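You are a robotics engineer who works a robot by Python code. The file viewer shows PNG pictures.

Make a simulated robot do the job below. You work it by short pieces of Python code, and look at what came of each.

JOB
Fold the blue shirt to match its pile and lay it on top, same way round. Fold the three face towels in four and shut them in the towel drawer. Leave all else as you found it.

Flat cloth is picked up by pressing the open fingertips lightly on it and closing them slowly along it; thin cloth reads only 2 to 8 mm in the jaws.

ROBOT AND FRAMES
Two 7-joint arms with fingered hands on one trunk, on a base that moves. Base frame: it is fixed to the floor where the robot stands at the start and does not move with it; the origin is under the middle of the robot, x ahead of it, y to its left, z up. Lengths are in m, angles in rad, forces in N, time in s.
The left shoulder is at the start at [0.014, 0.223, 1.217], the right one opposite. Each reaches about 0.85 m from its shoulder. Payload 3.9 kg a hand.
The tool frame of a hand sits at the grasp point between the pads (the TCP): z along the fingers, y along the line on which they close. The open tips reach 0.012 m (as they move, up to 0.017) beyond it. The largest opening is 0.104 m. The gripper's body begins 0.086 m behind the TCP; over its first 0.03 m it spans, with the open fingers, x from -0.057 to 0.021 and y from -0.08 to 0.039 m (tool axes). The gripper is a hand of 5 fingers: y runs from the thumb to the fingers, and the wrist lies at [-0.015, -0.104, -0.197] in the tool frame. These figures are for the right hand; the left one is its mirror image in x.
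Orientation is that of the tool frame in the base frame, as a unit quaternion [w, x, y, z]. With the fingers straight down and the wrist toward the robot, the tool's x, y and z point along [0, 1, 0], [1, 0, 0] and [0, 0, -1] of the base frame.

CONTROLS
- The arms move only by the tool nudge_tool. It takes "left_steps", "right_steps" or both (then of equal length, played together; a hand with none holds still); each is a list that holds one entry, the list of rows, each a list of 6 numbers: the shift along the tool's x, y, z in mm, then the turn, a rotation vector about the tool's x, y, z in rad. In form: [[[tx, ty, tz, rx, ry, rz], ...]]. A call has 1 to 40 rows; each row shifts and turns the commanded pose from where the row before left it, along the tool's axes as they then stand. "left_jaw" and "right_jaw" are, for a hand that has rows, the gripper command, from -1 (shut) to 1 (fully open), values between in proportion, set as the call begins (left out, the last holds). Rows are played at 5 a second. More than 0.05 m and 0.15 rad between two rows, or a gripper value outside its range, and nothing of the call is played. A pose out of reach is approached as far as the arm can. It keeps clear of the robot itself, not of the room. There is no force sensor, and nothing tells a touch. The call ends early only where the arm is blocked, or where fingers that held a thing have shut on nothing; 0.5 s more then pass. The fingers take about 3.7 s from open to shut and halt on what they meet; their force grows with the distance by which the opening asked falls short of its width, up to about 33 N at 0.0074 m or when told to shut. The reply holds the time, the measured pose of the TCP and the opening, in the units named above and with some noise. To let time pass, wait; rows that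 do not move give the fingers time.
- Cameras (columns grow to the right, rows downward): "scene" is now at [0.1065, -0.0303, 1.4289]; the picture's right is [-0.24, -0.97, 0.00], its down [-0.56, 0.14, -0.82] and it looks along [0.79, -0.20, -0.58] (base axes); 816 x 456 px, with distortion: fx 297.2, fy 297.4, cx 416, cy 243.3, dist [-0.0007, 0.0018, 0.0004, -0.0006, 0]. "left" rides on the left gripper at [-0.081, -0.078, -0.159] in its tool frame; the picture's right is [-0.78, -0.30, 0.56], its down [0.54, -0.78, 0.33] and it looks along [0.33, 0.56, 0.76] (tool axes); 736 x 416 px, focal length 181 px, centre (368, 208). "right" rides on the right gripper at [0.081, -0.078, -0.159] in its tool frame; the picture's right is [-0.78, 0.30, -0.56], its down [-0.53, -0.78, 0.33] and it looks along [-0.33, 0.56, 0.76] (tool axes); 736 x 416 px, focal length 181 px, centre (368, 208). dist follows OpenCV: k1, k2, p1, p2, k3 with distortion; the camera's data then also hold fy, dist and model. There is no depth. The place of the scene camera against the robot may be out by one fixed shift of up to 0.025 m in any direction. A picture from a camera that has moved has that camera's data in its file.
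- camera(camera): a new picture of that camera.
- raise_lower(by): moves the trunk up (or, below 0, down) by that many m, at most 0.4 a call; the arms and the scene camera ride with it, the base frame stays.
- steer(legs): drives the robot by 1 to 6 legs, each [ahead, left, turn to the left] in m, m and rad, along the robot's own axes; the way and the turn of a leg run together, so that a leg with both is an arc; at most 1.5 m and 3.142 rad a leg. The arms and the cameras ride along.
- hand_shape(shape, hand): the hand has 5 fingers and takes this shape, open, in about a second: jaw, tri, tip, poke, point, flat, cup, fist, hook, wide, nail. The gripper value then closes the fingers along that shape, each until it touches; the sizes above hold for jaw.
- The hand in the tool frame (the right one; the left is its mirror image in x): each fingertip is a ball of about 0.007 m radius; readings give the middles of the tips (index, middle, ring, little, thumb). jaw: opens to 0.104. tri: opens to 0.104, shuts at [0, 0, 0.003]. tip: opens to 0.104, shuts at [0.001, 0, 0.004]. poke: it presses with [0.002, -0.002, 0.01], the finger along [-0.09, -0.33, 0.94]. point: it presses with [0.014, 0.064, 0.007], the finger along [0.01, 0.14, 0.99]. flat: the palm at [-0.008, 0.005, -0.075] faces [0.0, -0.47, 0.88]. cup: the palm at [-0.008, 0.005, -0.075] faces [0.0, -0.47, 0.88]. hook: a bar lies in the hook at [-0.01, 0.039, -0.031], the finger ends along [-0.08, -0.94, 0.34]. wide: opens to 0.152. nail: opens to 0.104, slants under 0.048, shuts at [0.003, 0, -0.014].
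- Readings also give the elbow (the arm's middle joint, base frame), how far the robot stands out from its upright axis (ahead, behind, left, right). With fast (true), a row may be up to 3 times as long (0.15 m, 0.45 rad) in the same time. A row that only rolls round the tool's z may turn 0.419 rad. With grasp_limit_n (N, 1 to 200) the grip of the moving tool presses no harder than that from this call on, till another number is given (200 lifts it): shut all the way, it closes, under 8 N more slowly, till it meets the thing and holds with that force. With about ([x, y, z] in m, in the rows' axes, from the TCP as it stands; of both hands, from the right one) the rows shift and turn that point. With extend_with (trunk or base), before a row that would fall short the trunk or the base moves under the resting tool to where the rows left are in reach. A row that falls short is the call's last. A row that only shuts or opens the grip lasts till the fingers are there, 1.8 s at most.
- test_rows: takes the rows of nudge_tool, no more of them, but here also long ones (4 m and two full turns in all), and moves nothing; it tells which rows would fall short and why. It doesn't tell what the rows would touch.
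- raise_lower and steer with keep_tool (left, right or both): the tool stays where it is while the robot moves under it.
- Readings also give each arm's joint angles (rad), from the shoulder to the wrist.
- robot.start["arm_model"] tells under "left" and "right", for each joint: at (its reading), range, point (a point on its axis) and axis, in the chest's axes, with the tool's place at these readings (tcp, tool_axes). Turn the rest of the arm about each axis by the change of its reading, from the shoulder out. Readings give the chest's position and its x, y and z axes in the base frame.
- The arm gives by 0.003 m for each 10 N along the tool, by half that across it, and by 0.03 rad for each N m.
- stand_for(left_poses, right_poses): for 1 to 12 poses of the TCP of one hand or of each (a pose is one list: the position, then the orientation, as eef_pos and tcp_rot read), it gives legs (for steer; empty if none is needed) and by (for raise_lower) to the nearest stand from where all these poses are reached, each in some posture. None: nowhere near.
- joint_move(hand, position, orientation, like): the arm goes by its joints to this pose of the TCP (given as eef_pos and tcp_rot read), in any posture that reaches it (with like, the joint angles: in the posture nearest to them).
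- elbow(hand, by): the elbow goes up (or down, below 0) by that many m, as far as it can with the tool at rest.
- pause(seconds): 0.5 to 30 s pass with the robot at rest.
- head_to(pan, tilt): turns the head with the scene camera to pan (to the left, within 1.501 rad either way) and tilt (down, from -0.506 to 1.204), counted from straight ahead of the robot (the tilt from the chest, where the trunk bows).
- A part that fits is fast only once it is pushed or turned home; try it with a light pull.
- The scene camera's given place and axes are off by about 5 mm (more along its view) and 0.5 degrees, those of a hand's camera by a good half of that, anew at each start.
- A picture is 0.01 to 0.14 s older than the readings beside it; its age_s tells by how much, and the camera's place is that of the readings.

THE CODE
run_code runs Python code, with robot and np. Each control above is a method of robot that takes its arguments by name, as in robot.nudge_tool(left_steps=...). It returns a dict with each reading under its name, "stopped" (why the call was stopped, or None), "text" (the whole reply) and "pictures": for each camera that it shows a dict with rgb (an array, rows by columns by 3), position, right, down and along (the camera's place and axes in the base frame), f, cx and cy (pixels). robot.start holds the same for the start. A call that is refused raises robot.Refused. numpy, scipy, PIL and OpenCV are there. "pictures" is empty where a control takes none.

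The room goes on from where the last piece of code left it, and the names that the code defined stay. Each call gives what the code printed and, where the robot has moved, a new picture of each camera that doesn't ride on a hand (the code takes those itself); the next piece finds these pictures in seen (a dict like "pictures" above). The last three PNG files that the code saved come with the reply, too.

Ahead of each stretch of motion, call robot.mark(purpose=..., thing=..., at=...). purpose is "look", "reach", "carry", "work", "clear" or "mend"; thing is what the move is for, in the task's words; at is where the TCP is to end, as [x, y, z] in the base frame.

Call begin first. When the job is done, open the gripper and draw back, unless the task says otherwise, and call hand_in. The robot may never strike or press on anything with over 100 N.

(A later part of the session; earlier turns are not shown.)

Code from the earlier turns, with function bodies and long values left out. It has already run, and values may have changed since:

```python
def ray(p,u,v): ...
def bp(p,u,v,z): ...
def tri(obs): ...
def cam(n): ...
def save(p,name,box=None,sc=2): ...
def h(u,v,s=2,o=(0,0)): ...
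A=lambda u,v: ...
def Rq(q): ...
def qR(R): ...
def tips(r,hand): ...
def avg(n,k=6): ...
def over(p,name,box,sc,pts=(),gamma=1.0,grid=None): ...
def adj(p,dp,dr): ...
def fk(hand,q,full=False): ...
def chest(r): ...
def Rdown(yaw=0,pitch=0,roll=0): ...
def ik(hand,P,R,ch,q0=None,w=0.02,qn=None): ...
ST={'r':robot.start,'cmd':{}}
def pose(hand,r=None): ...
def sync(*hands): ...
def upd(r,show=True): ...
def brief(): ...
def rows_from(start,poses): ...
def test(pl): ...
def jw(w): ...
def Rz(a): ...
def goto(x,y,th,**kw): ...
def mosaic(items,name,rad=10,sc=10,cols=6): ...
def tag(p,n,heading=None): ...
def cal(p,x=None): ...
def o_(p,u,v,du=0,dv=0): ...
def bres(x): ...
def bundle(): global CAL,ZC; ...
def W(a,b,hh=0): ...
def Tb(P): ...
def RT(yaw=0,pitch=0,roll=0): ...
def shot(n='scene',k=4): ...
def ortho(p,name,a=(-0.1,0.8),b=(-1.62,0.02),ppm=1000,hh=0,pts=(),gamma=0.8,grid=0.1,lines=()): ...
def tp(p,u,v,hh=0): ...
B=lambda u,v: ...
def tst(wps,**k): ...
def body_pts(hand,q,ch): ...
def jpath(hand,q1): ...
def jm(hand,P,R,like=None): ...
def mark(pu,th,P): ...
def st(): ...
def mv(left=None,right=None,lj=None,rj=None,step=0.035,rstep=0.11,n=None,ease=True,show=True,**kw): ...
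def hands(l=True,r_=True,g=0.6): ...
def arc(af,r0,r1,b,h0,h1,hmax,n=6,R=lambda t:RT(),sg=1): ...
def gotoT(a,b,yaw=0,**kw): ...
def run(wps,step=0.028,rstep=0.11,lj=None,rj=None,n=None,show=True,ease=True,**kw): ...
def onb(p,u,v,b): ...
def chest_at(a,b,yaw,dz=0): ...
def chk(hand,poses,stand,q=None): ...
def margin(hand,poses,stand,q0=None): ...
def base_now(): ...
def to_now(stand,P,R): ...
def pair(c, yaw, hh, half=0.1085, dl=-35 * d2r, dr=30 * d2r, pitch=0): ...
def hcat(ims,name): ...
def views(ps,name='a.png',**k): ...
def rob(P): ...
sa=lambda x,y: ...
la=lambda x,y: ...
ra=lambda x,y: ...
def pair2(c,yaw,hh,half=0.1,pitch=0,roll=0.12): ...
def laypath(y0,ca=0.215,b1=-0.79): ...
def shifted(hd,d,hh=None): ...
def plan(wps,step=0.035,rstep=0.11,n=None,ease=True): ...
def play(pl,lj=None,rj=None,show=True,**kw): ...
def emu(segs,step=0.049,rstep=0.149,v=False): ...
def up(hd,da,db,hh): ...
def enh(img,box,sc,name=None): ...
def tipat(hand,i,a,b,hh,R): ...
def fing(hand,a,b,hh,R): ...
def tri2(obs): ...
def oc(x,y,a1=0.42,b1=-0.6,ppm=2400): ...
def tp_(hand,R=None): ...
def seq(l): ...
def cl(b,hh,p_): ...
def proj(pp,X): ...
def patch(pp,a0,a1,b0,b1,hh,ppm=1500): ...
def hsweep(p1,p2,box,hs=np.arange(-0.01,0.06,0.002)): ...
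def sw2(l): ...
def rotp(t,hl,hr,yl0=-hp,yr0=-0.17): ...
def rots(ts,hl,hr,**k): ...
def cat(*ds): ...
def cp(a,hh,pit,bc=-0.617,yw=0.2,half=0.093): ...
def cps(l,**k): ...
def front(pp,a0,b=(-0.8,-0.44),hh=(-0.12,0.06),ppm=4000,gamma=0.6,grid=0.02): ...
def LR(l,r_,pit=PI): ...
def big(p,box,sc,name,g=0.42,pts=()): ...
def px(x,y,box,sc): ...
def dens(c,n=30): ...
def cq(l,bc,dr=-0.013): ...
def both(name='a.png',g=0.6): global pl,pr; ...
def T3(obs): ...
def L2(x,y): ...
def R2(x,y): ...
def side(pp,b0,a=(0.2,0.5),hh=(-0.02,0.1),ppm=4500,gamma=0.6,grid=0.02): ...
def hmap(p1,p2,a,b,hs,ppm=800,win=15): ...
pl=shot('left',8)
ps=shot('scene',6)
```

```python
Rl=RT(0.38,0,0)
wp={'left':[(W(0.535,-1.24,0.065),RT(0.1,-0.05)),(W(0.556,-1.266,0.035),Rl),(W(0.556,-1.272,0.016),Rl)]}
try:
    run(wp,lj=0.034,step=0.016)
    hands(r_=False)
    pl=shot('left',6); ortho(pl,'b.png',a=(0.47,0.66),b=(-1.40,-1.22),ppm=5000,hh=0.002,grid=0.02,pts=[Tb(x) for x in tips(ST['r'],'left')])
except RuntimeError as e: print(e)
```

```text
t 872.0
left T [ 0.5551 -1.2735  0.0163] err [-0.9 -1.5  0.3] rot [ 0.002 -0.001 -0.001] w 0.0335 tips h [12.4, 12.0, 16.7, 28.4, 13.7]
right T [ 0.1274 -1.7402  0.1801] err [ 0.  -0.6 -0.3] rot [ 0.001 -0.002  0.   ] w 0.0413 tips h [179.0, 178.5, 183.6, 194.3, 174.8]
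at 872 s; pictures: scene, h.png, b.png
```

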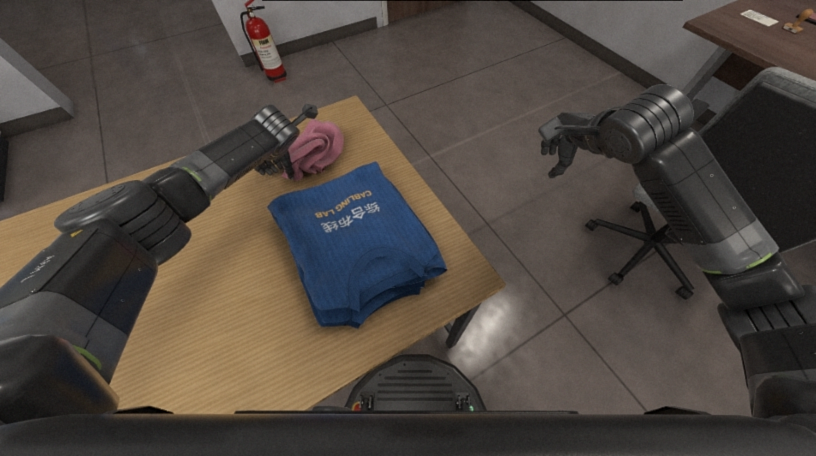

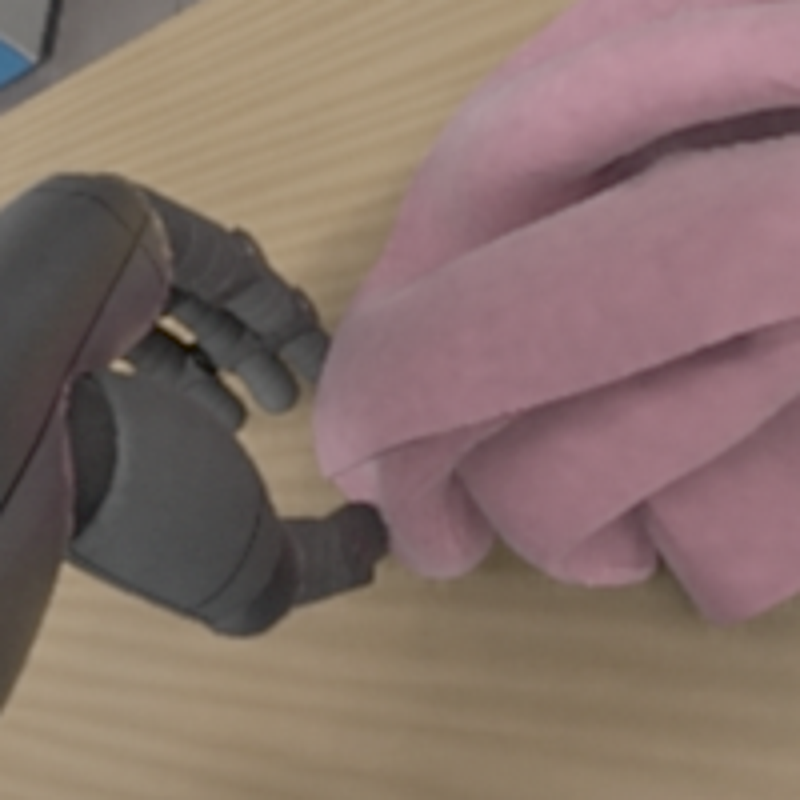

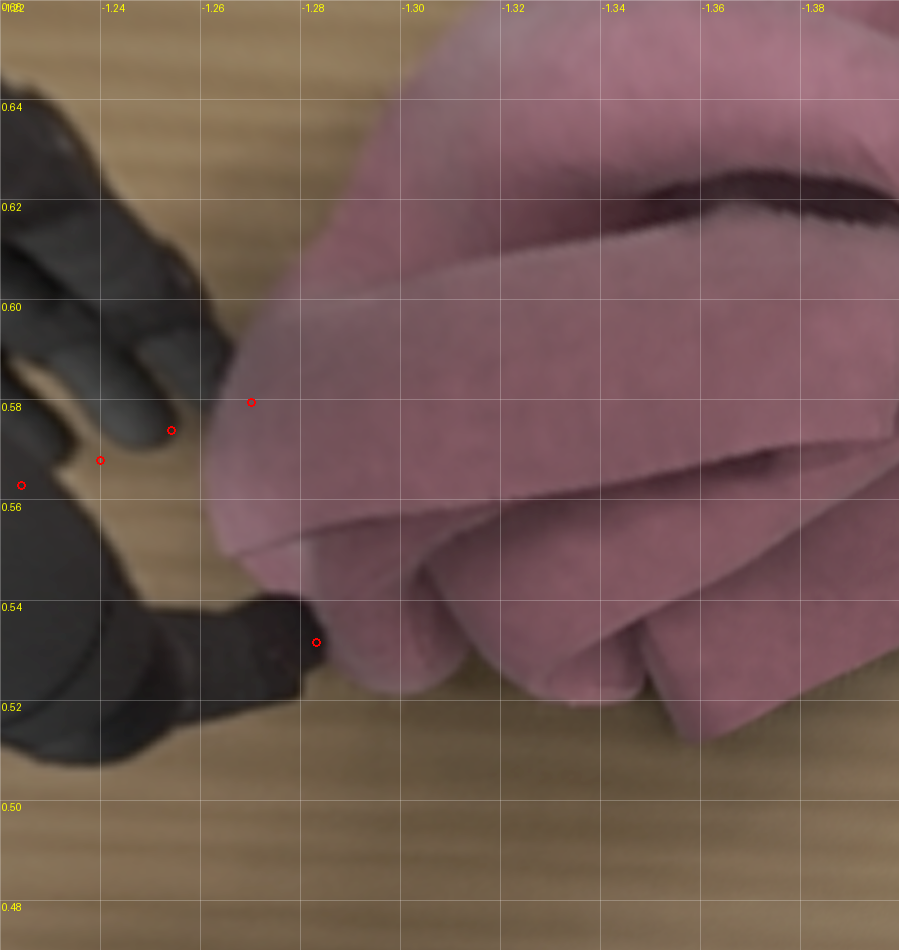

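```python
mv(left=[(W(0.556,-1.273,0.0080),Rl)],n=3,ease=False)
mv(left=[(W(0.556,-1.274,0.0078),Rl)],n=8,ease=False,lj=0)
mark('work','pink face towel',W(0.55,-1.21,0.05))
run({'left':[(W(0.556,-1.265,0.02),Rl),(W(0.555,-1.215,0.045),RT(0.25,0))]},step=0.015)
hands(r_=False); ps=shot('scene',4); over(ps,'a.png',(220,95,380,215),7,[],0.8)
```

```text
t 873.1
left T [ 0.5558 -1.2744  0.0097] err [-0.2 -1.4  1.7] rot [ 0.002 -0.001 -0.001] w 0.0341 tips h [5.8, 5.4, 10.1, 21.8, 7.1]
right T [ 0.127  -1.7403  0.18  ] err [-0.4 -0.7 -0.4] rot [ 0.001 -0.002  0.   ] w 0.0413 tips h [178.9, 178.4, 183.5, 194.2, 174.7]
t 876.5
left T [ 0.556  -1.2753  0.0104] err [ 0.  -1.3  2.6] rot [ 0.003 -0.002 -0.001] w 0.0 tips h [5.0, 5.9, 11.7, 23.2, 7.7]
right T [ 0.127  -1.7403  0.1801] err [-0.4 -0.7 -0.3] rot [ 0.001 -0.002  0.   ] w 0.0413 tips h [179.0, 178.5, 183.6, 194.3, 174.8]
t 878.4
left T [ 0.5546 -1.2156  0.0455] err [-0.4 -0.6  0.5] rot [0.001 0.002 0.004] w 0.0 tips h [40.1, 41.0, 46.7, 58.3, 42.8]
right T [ 0.1276 -1.7399  0.1802] err [ 0.2 -0.3 -0.2] rot [0. 0. 0.] w 0.0413 tips h [179.1, 178.6, 183.8, 194.5, 174.9]
at 879 s; pictures: scene, h.png, a.png
```

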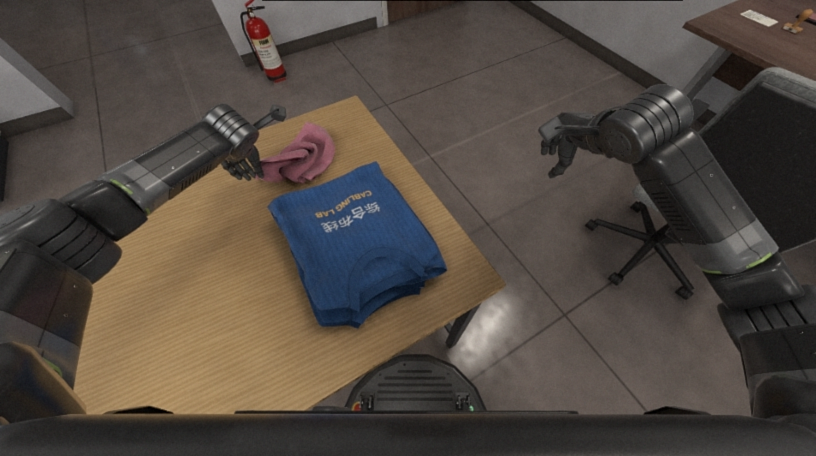

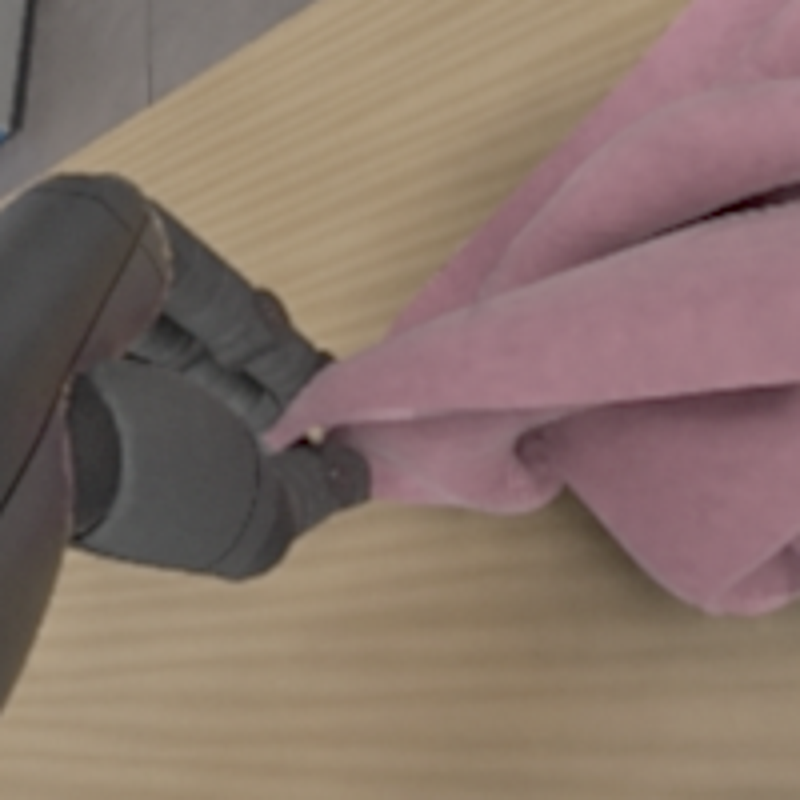

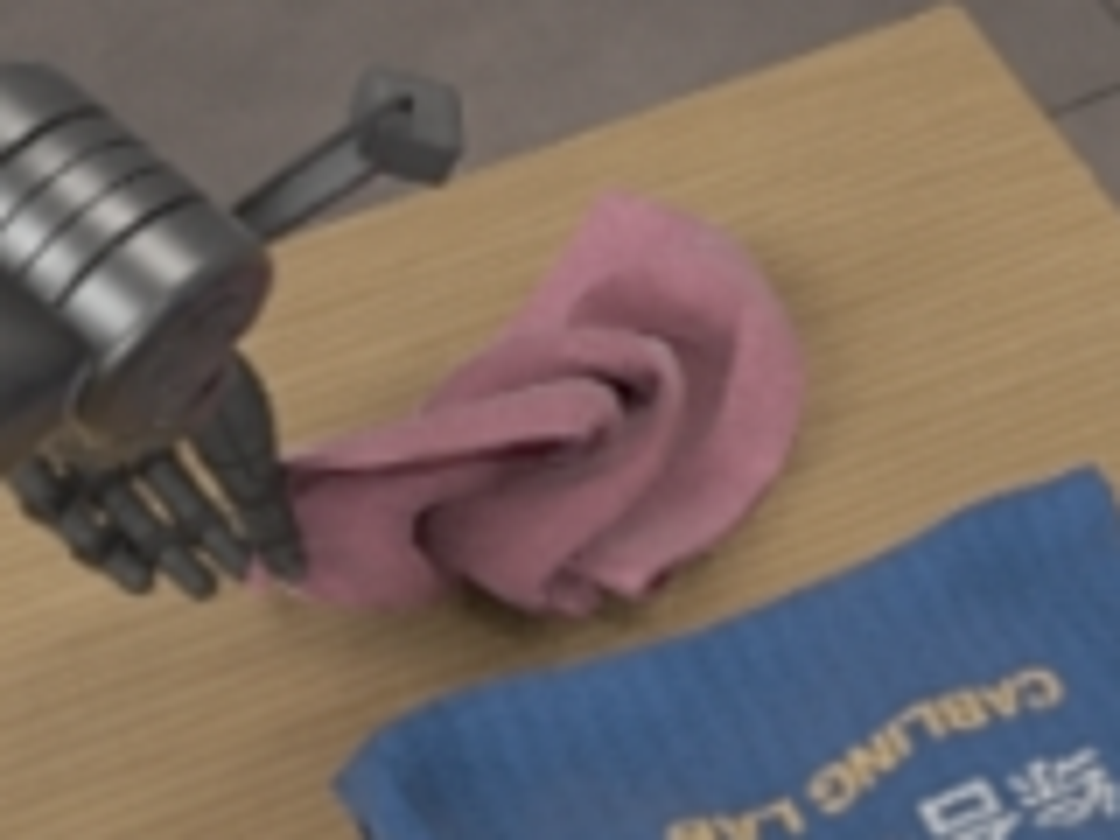

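```python
Sn=(-0.1693,-1.2466,-0.5415)
wp={'left':[(W(0.55,-1.10,0.14),RT(0.1,-0.25)),(W(0.51,-1.0,0.29),RT(-0.1,-0.65)),(W(0.38,-0.93,0.465),RT(-0.4,-1.05))]}
print(emu([(Sn,wp),((-0.18,-1.12,-0.27),{'left':wp['left'][-1:]}),((-0.19,-1.0,0),{'left':wp['left'][-1:]})]))
mark('work','pink face towel',W(0.38,-0.93,0.465))
run(wp,step=0.025)
pl=shot('left',3); over(pl,'a.png',(0,0,736,416),2,[],0.7)
```

```text
(23, 'every row is in reach')
t 885.0
left T [ 0.3796 -0.931   0.4658] err [-0.4 -1.   0.8] rot [-0.002  0.    -0.005] w 0.0 tips h [467.6, 463.9, 465.7, 473.4, 456.5]
right T [ 0.1261 -1.7384  0.1814] err [-1.3  1.2  1. ] rot [-0.001 -0.003  0.   ] w 0.0413 tips h [180.4, 179.9, 185.0, 195.7, 176.0]
at 888 s; pictures: scene, a.png
```

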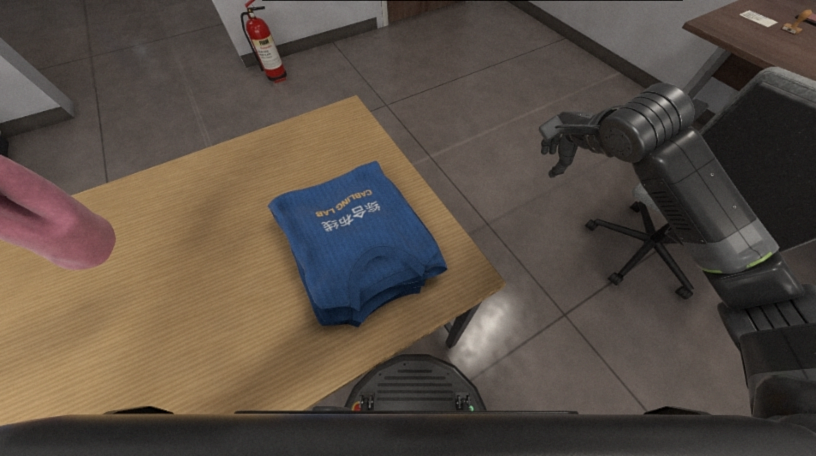

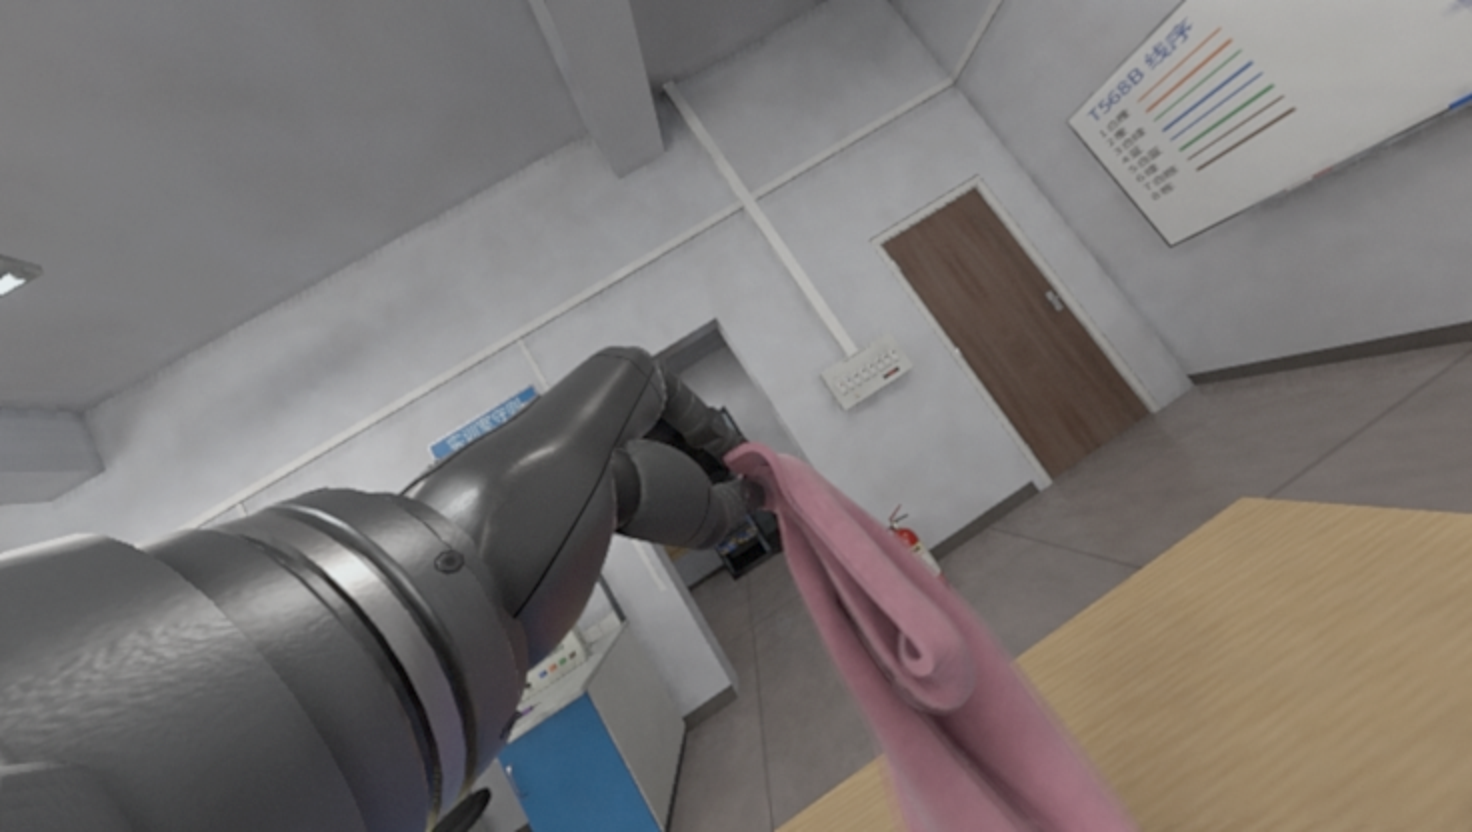

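```python
gotoT(-0.20,-0.99,0,keep_tool='left'); sync(); st()
ps=shot('scene',6); over(ps,'a.png',(250,0,520,260),4.5,[],0.8,grid=20)
both('b.png',0.8)
```

```text
t 894.6 stopped None base [0.4308, -1.1666, -0.062] chest [0.4075, -1.1648, 1.2186] out [0.6, 0.35, 0.49, 0.53]
  left [1.0148, -1.1447, 1.2492] w 0.0 err [0. 0. 0.] q [1.293, 0.691, -1.077, 2.005, 0.079, -0.85, 1.187] el [0.726, -0.764, 1.152]
  right [0.9239, -1.4669, 0.9639] w 0.0413 err [0. 0. 0.] q [0.606, 0.803, -0.494, 1.974, 0.593, -1.403, 0.637] el [0.564, -1.626, 1.034]
robot T [-0.2002 -0.9916] -0.0025000000000000022
left T [ 0.3815 -0.935   0.4652] err [0. 0. 0.] rot [0. 0. 0.] w 0.0 tips h [466.9, 463.3, 465.2, 473.0, 455.9]
right T [ 0.3099 -1.262   0.1799] err [0. 0. 0.] rot [0. 0. 0.] w 0.0413 tips h [178.8, 178.3, 183.4, 194.2, 174.6]
at 896 s; pictures: scene, a.png, b.png
```

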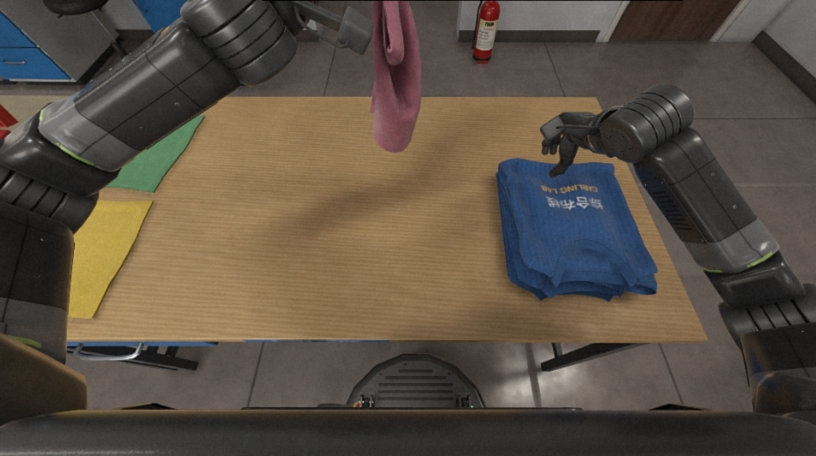

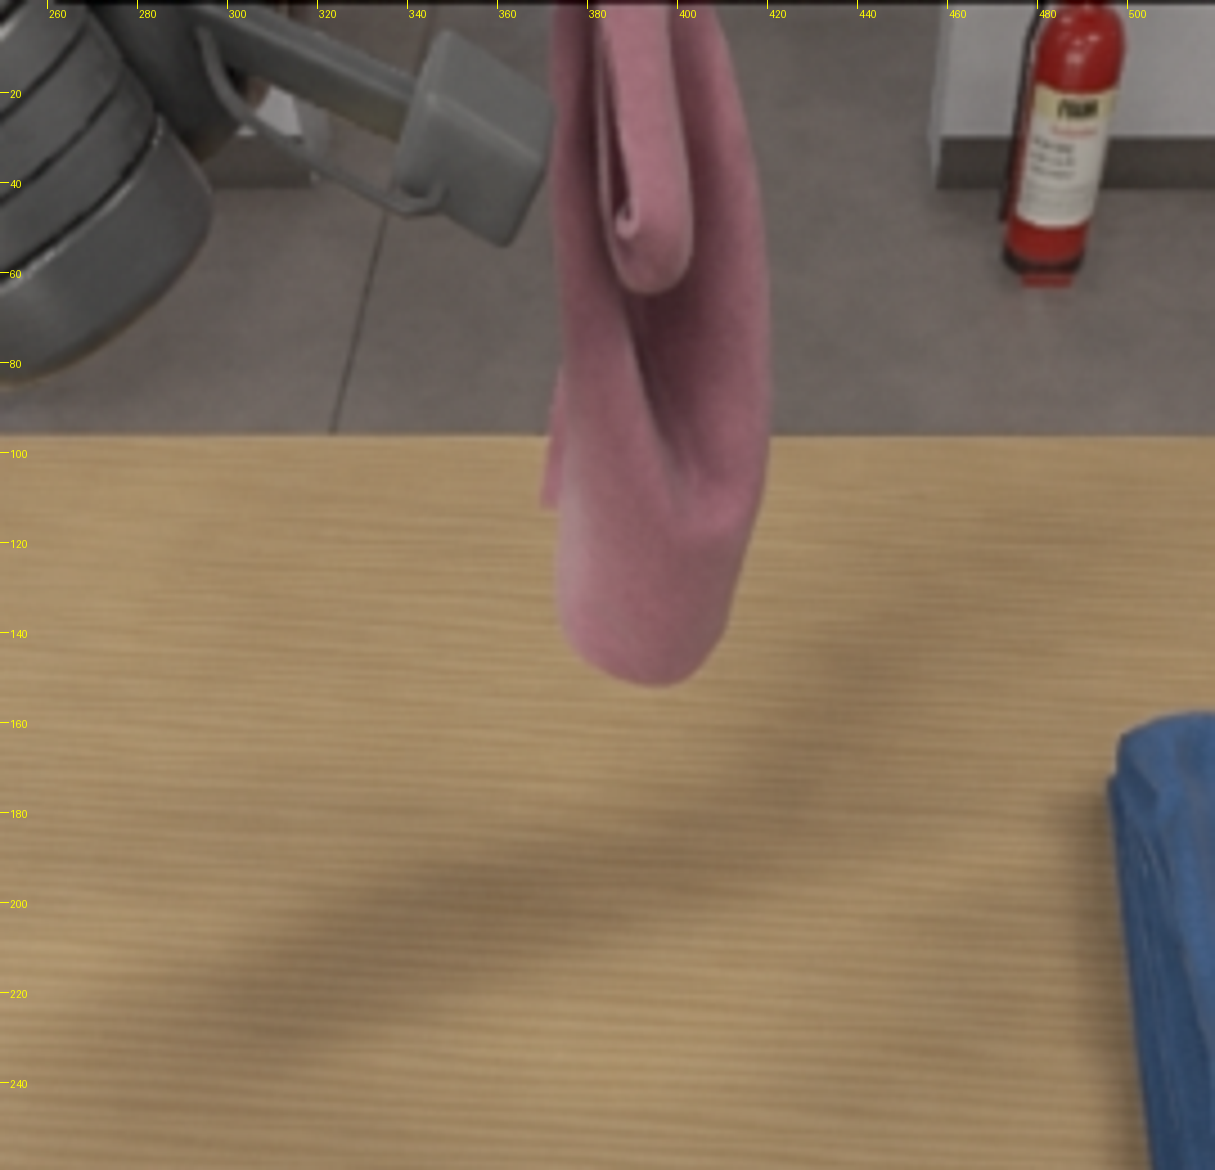

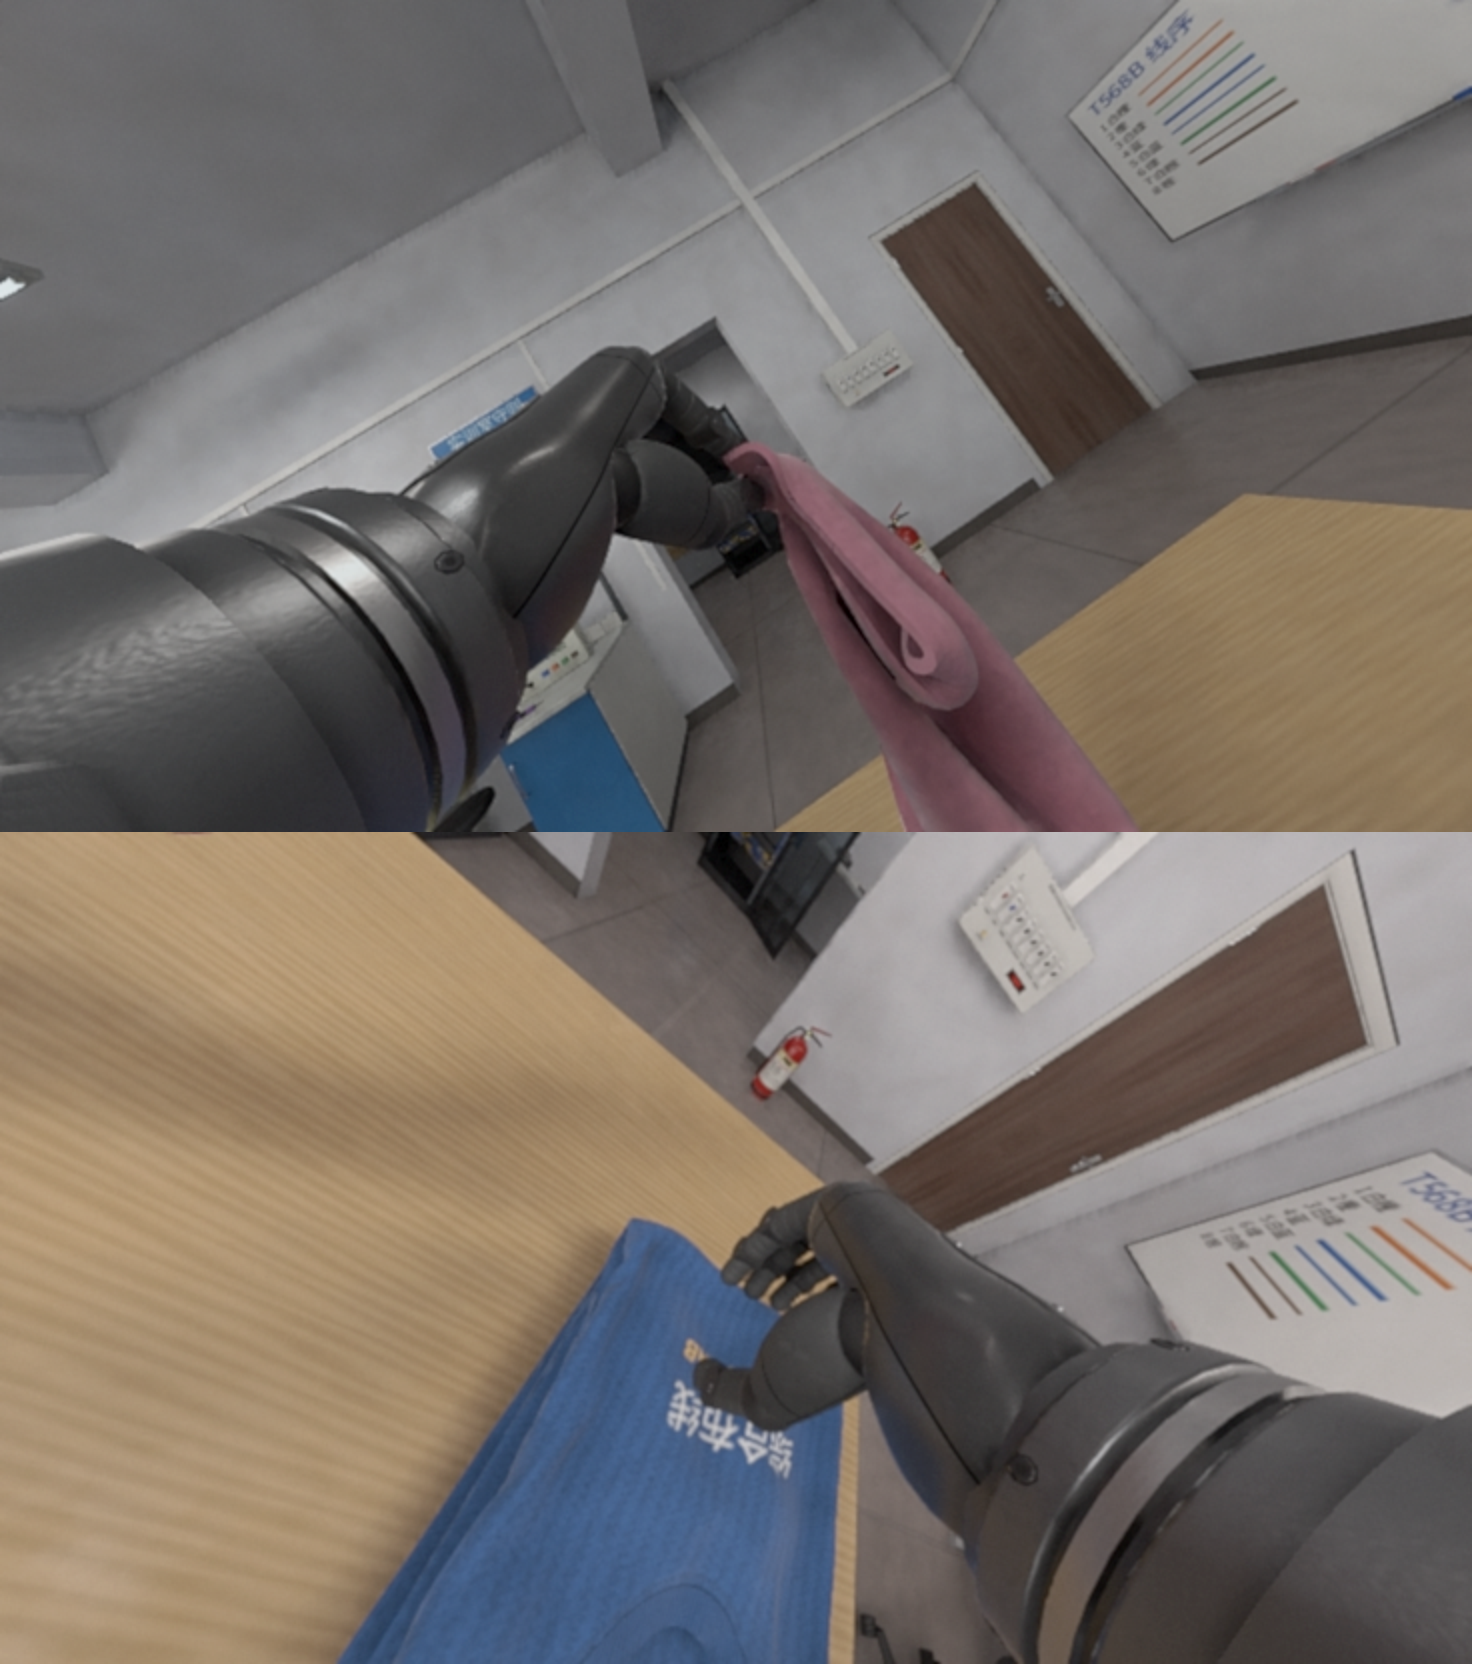

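```python
wp={'left':[(W(0.35,-0.915,0.46),RT(-0.85,-1.05)),(W(0.32,-0.90,0.45),RT(-1.3,-1.05))],
    'right':[(W(0.29,-1.18,0.22),RT(0.55,-0.6)),(W(0.29,-1.07,0.24),RT(1.1,-1.15))]}
mark('reach','pink face towel',W(0.29,-1.07,0.24))
run(wp,rstep=0.09)
r=robot.pause(seconds=1.0); upd(r,False)
ps=shot('scene',6); over(ps,'a.png',(250,0,520,260),4.5,[],0.8,grid=20)
both('b.png',0.8)
```

```text
t 901.6
left T [ 0.3174 -0.8987  0.4503] err [-2.6  1.3  0.3] rot [ 0.001  0.004 -0.001] w 0.0 tips h [452.1, 449.8, 450.1, 457.8, 441.5]
right T [ 0.2897 -1.0701  0.2399] err [-0.3 -0.1 -0.1] rot [-0.005 -0.001  0.001] w 0.0413 tips h [262.9, 262.9, 265.6, 271.8, 213.2]
at 903 s; pictures: scene, a.png, b.png
```

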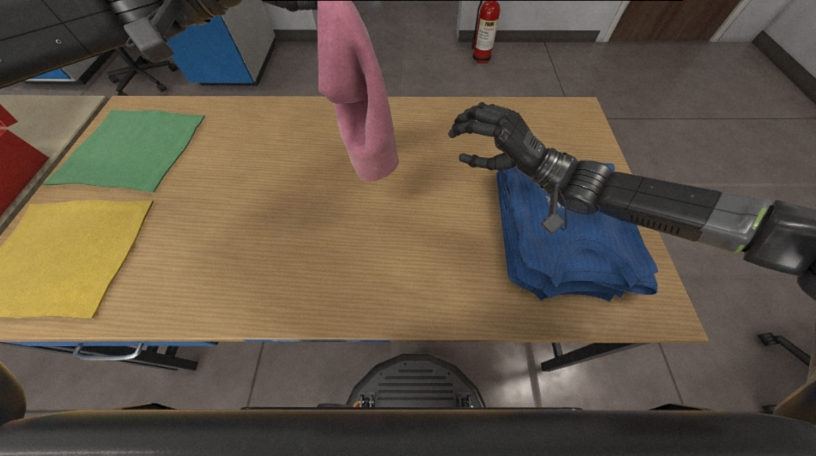

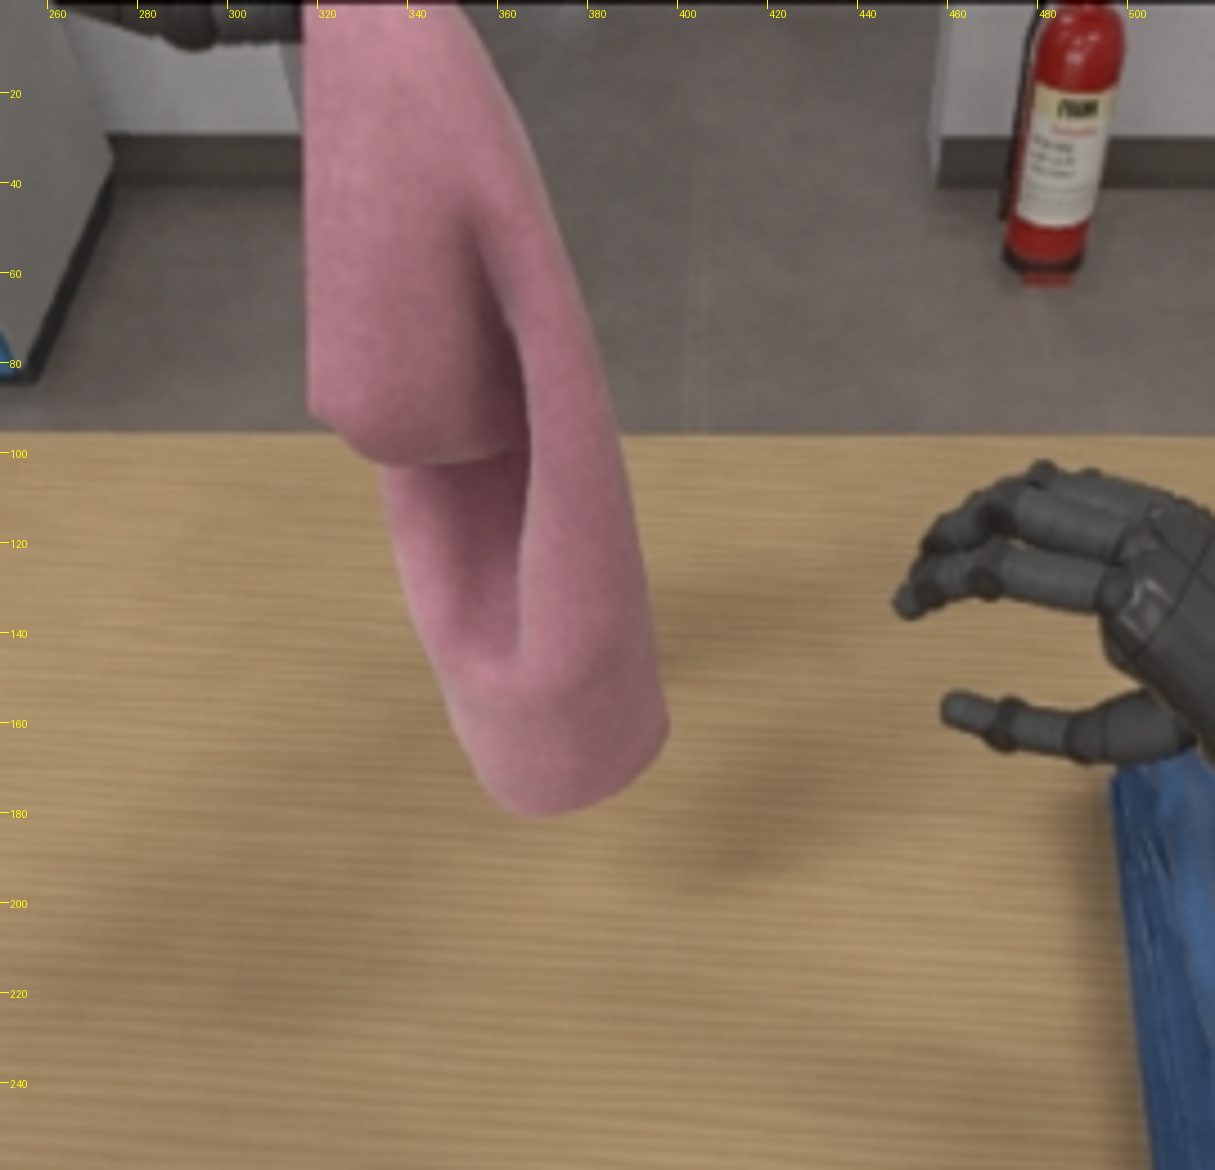

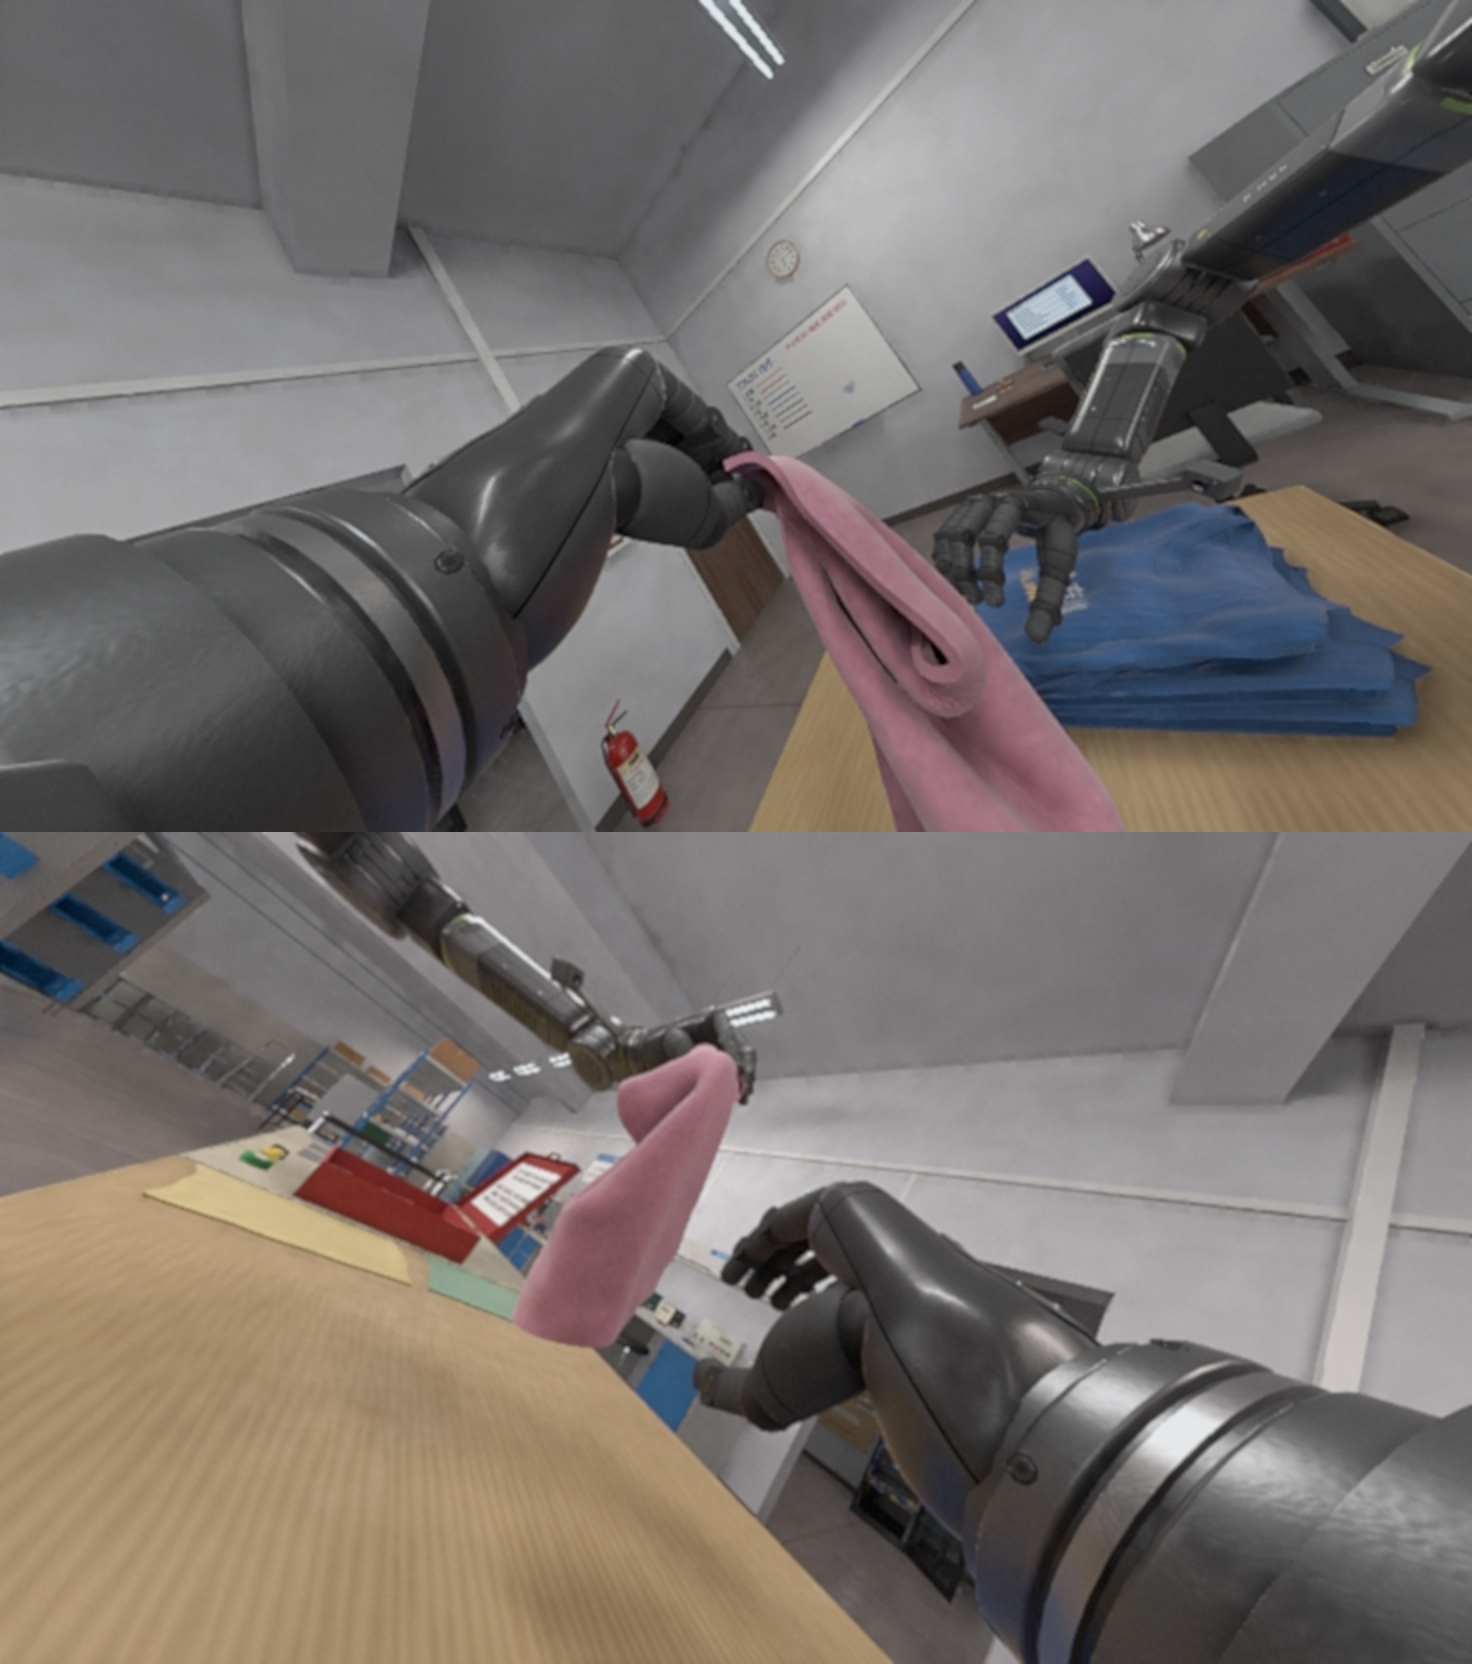

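```python
brief()
am=robot.start['arm_model']
for hd in('left','right'): print(hd,[j['range'] for j in (am[hd]['joints'] if 'joints' in am[hd] else am[hd])] if isinstance(am[hd],(dict,list)) and ('joints' in am[hd] or isinstance(am[hd],list)) else am[hd])
Sn=(-0.2002,-0.9916,-0.0025)
for P in[(0.22,-0.90,0.42),(0.15,-0.92,0.40),(0.22,-0.80,0.40)]:
  for pit in(-1.0,-0.6,-0.2):
    out=[]
    for yw in(-1.8,-2.1,-2.4,-2.7,-3.0):
        n,t=emu([(Sn,{'left':[(W(*P),RT((yw-1.3)/2,(pit-1.05)/2)),(W(*P),RT(yw,pit))]})]); out.append('ok' if 'every' in t else 'X')
    print(P,pit,out)
```

```text
t 903.0 stopped None base [0.4309, -1.1666, -0.062] chest [0.4076, -1.1639, 1.218] out [0.57, 0.35, 0.55, 0.55]
  left [0.9532, -1.1048, 1.2343] w 0.0 err [-2.3  1.3  0.3] q [1.81, 0.946, -1.812, 1.613, 0.41, 0.677, 1.314] el [0.678, -0.702, 1.26]
  right [0.9155, -1.2742, 1.0237] w 0.0413 err [ 0.  -0.1 -0.3] q [1.134, 0.955, -1.628, 1.716, 0.792, 0.651, 0.414] el [0.602, -1.655, 1.128]
left {'at': [1.89682, 0.18117, -1.57167, 1.69489, -1.90433, 1.54985, -1.6242], 'range': [[-1.15192, 2.96706], [-0.40143, 2.56563], [-2.56563, 2.56563], [0.03491, 2.51327], [-2.86234, 2.86234], [-2.00713, 2.00713], [-3.00197, 3.00197]], 'point': [[0.0394, 0.1563, 0.0003], [0.0394, 0.2258, 0.0001], [0.1309, 0.2436, 0.0311], [0.348, 0.2654, 0.1045], [0.3722, 0.17, 0.1128], [0.3833, -0.0353, 0.1169], [0.4171, -0.0355, 0.0735]], 'axis': [[0.0, -1.0, 0.0023], [-0.3208, 0.0022, 0.9472], [-0.9317, -0.1809, -0.3151], [0.3206, -0.0014, -0.9472], [-0.0543, 0.9983, -0.0198], [0.7885, 0.0551, 0.6125], [-0.6136, 0.0033, 0.7896]], 'slides': [False, False, False, False, False, False, False], 'tcp': [0.4907, -0.0511, -0.0787], 'tool_axes': [[0.0006, 1.0, -0.0037], [0.9999, -0.0006, 0.0148], [0.0148, -0.0037, -0.9999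]]}
right {'at': [-0.60144, 1.52751, -0.08395, 1.8764, 0.62727, -0.38729, 0.93532], 'range': [[-1.15192, 2.96706], [-0.40143, 2.56563], [-2.56563, 2.56563], [0.03491, 2.51327], [-2.86234, 2.86234], [-2.00713, 2.00713], [-3.00197, 3.00197]], 'point': [[0.0394, -0.1508, 0.001], [0.0394, -0.2203, 0.0011], [0.037, -0.3185, -0.0022], [0.0468, -0.5476, -0.0225], [0.1232, -0.5373, -0.0843], [0.2766, -0.475, -0.2063], [0.3104, -0.4751, -0.2497]], 'axis': [[0.0, -1.0, 0.0023], [-0.8248, 0.0013, 0.5655], [-0.0245, -0.9991, -0.0334], [0.6321, -0.0413, 0.7738], [0.746, 0.3027, -0.5932], [0.6349, -0.5923, 0.4961], [0.6148, -0.0017, -0.7887]], 'slides': [False, False, False, False, False, False, False], 'tcp': [0.3843, -0.4605, -0.4018], 'tool_axes': [[-0.0003, 1.0, -0.0023], [0.9999, 0.0003, 0.0164], [0.0164, -0.0023, -0.9999]]}
(0.22, -0.9, 0.42) -1.0 ['ok', 'ok', 'ok', 'X', 'X']
(0.22, -0.9, 0.42) -0.6 ['ok', 'ok', 'ok', 'X', 'X']
(0.22, -0.9, 0.42) -0.2 ['ok', 'ok', 'ok', 'ok', 'X']
(0.15, -0.92, 0.4) -1.0 ['ok', 'ok', 'ok', 'ok', 'X']
(0.15, -0.92, 0.4) -0.6 ['ok', 'ok', 'ok', 'ok', 'X']
(0.15, -0.92, 0.4) -0.2 ['ok', 'ok', 'ok', 'ok', 'ok']
(0.22, -0.8, 0.4) -1.0 ['ok', 'ok', 'X', 'X', 'X']
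(0.22, -0.8, 0.4) -0.6 ['ok', 'ok', 'ok', 'X', 'X']
(0.22, -0.8, 0.4) -0.2 ['ok', 'ok', 'ok', 'ok', 'X']
at 903 s; pictures: scene
```

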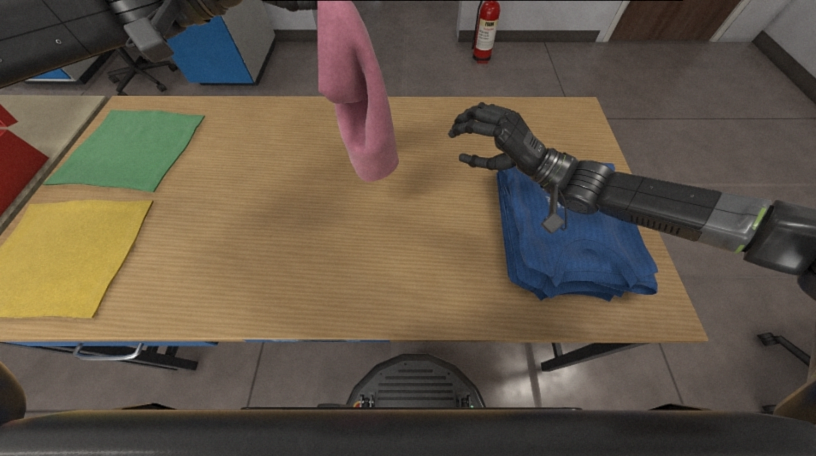

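```python
wp={'left':[(W(0.23,-0.915,0.445),RT(-1.95,-0.92)),(W(0.16,-0.92,0.44),RT(-2.6,-0.8))],
    'right':[(W(0.245,-1.085,0.23),RT(1.25,-1.2)),(W(0.19,-1.085,0.205),RT(1.45,-1.25))]}
run(wp,rstep=0.08)
r=robot.pause(seconds=1.0); upd(r,False)
ps=shot('scene',6); over(ps,'a.png',(220,0,520,300),4,[],0.8,grid=20)
pr=shot('right',6); over(pr,'b.png',(180,40,460,320),4,[],0.8,grid=20)
```

```text
t 908.0
left T [ 0.1576 -0.9199  0.4406] err [-2.4  0.1  0.6] rot [-0.003 -0.002  0.001] w 0.0 tips h [440.5, 438.3, 441.0, 450.7, 432.5]
right T [ 0.1902 -1.0861  0.2044] err [ 0.2 -1.1 -0.6] rot [-0.001  0.002 -0.004] w 0.0413 tips h [228.8, 228.7, 231.0, 236.1, 176.9]
at 914 s; pictures: scene, a.png, b.png
```

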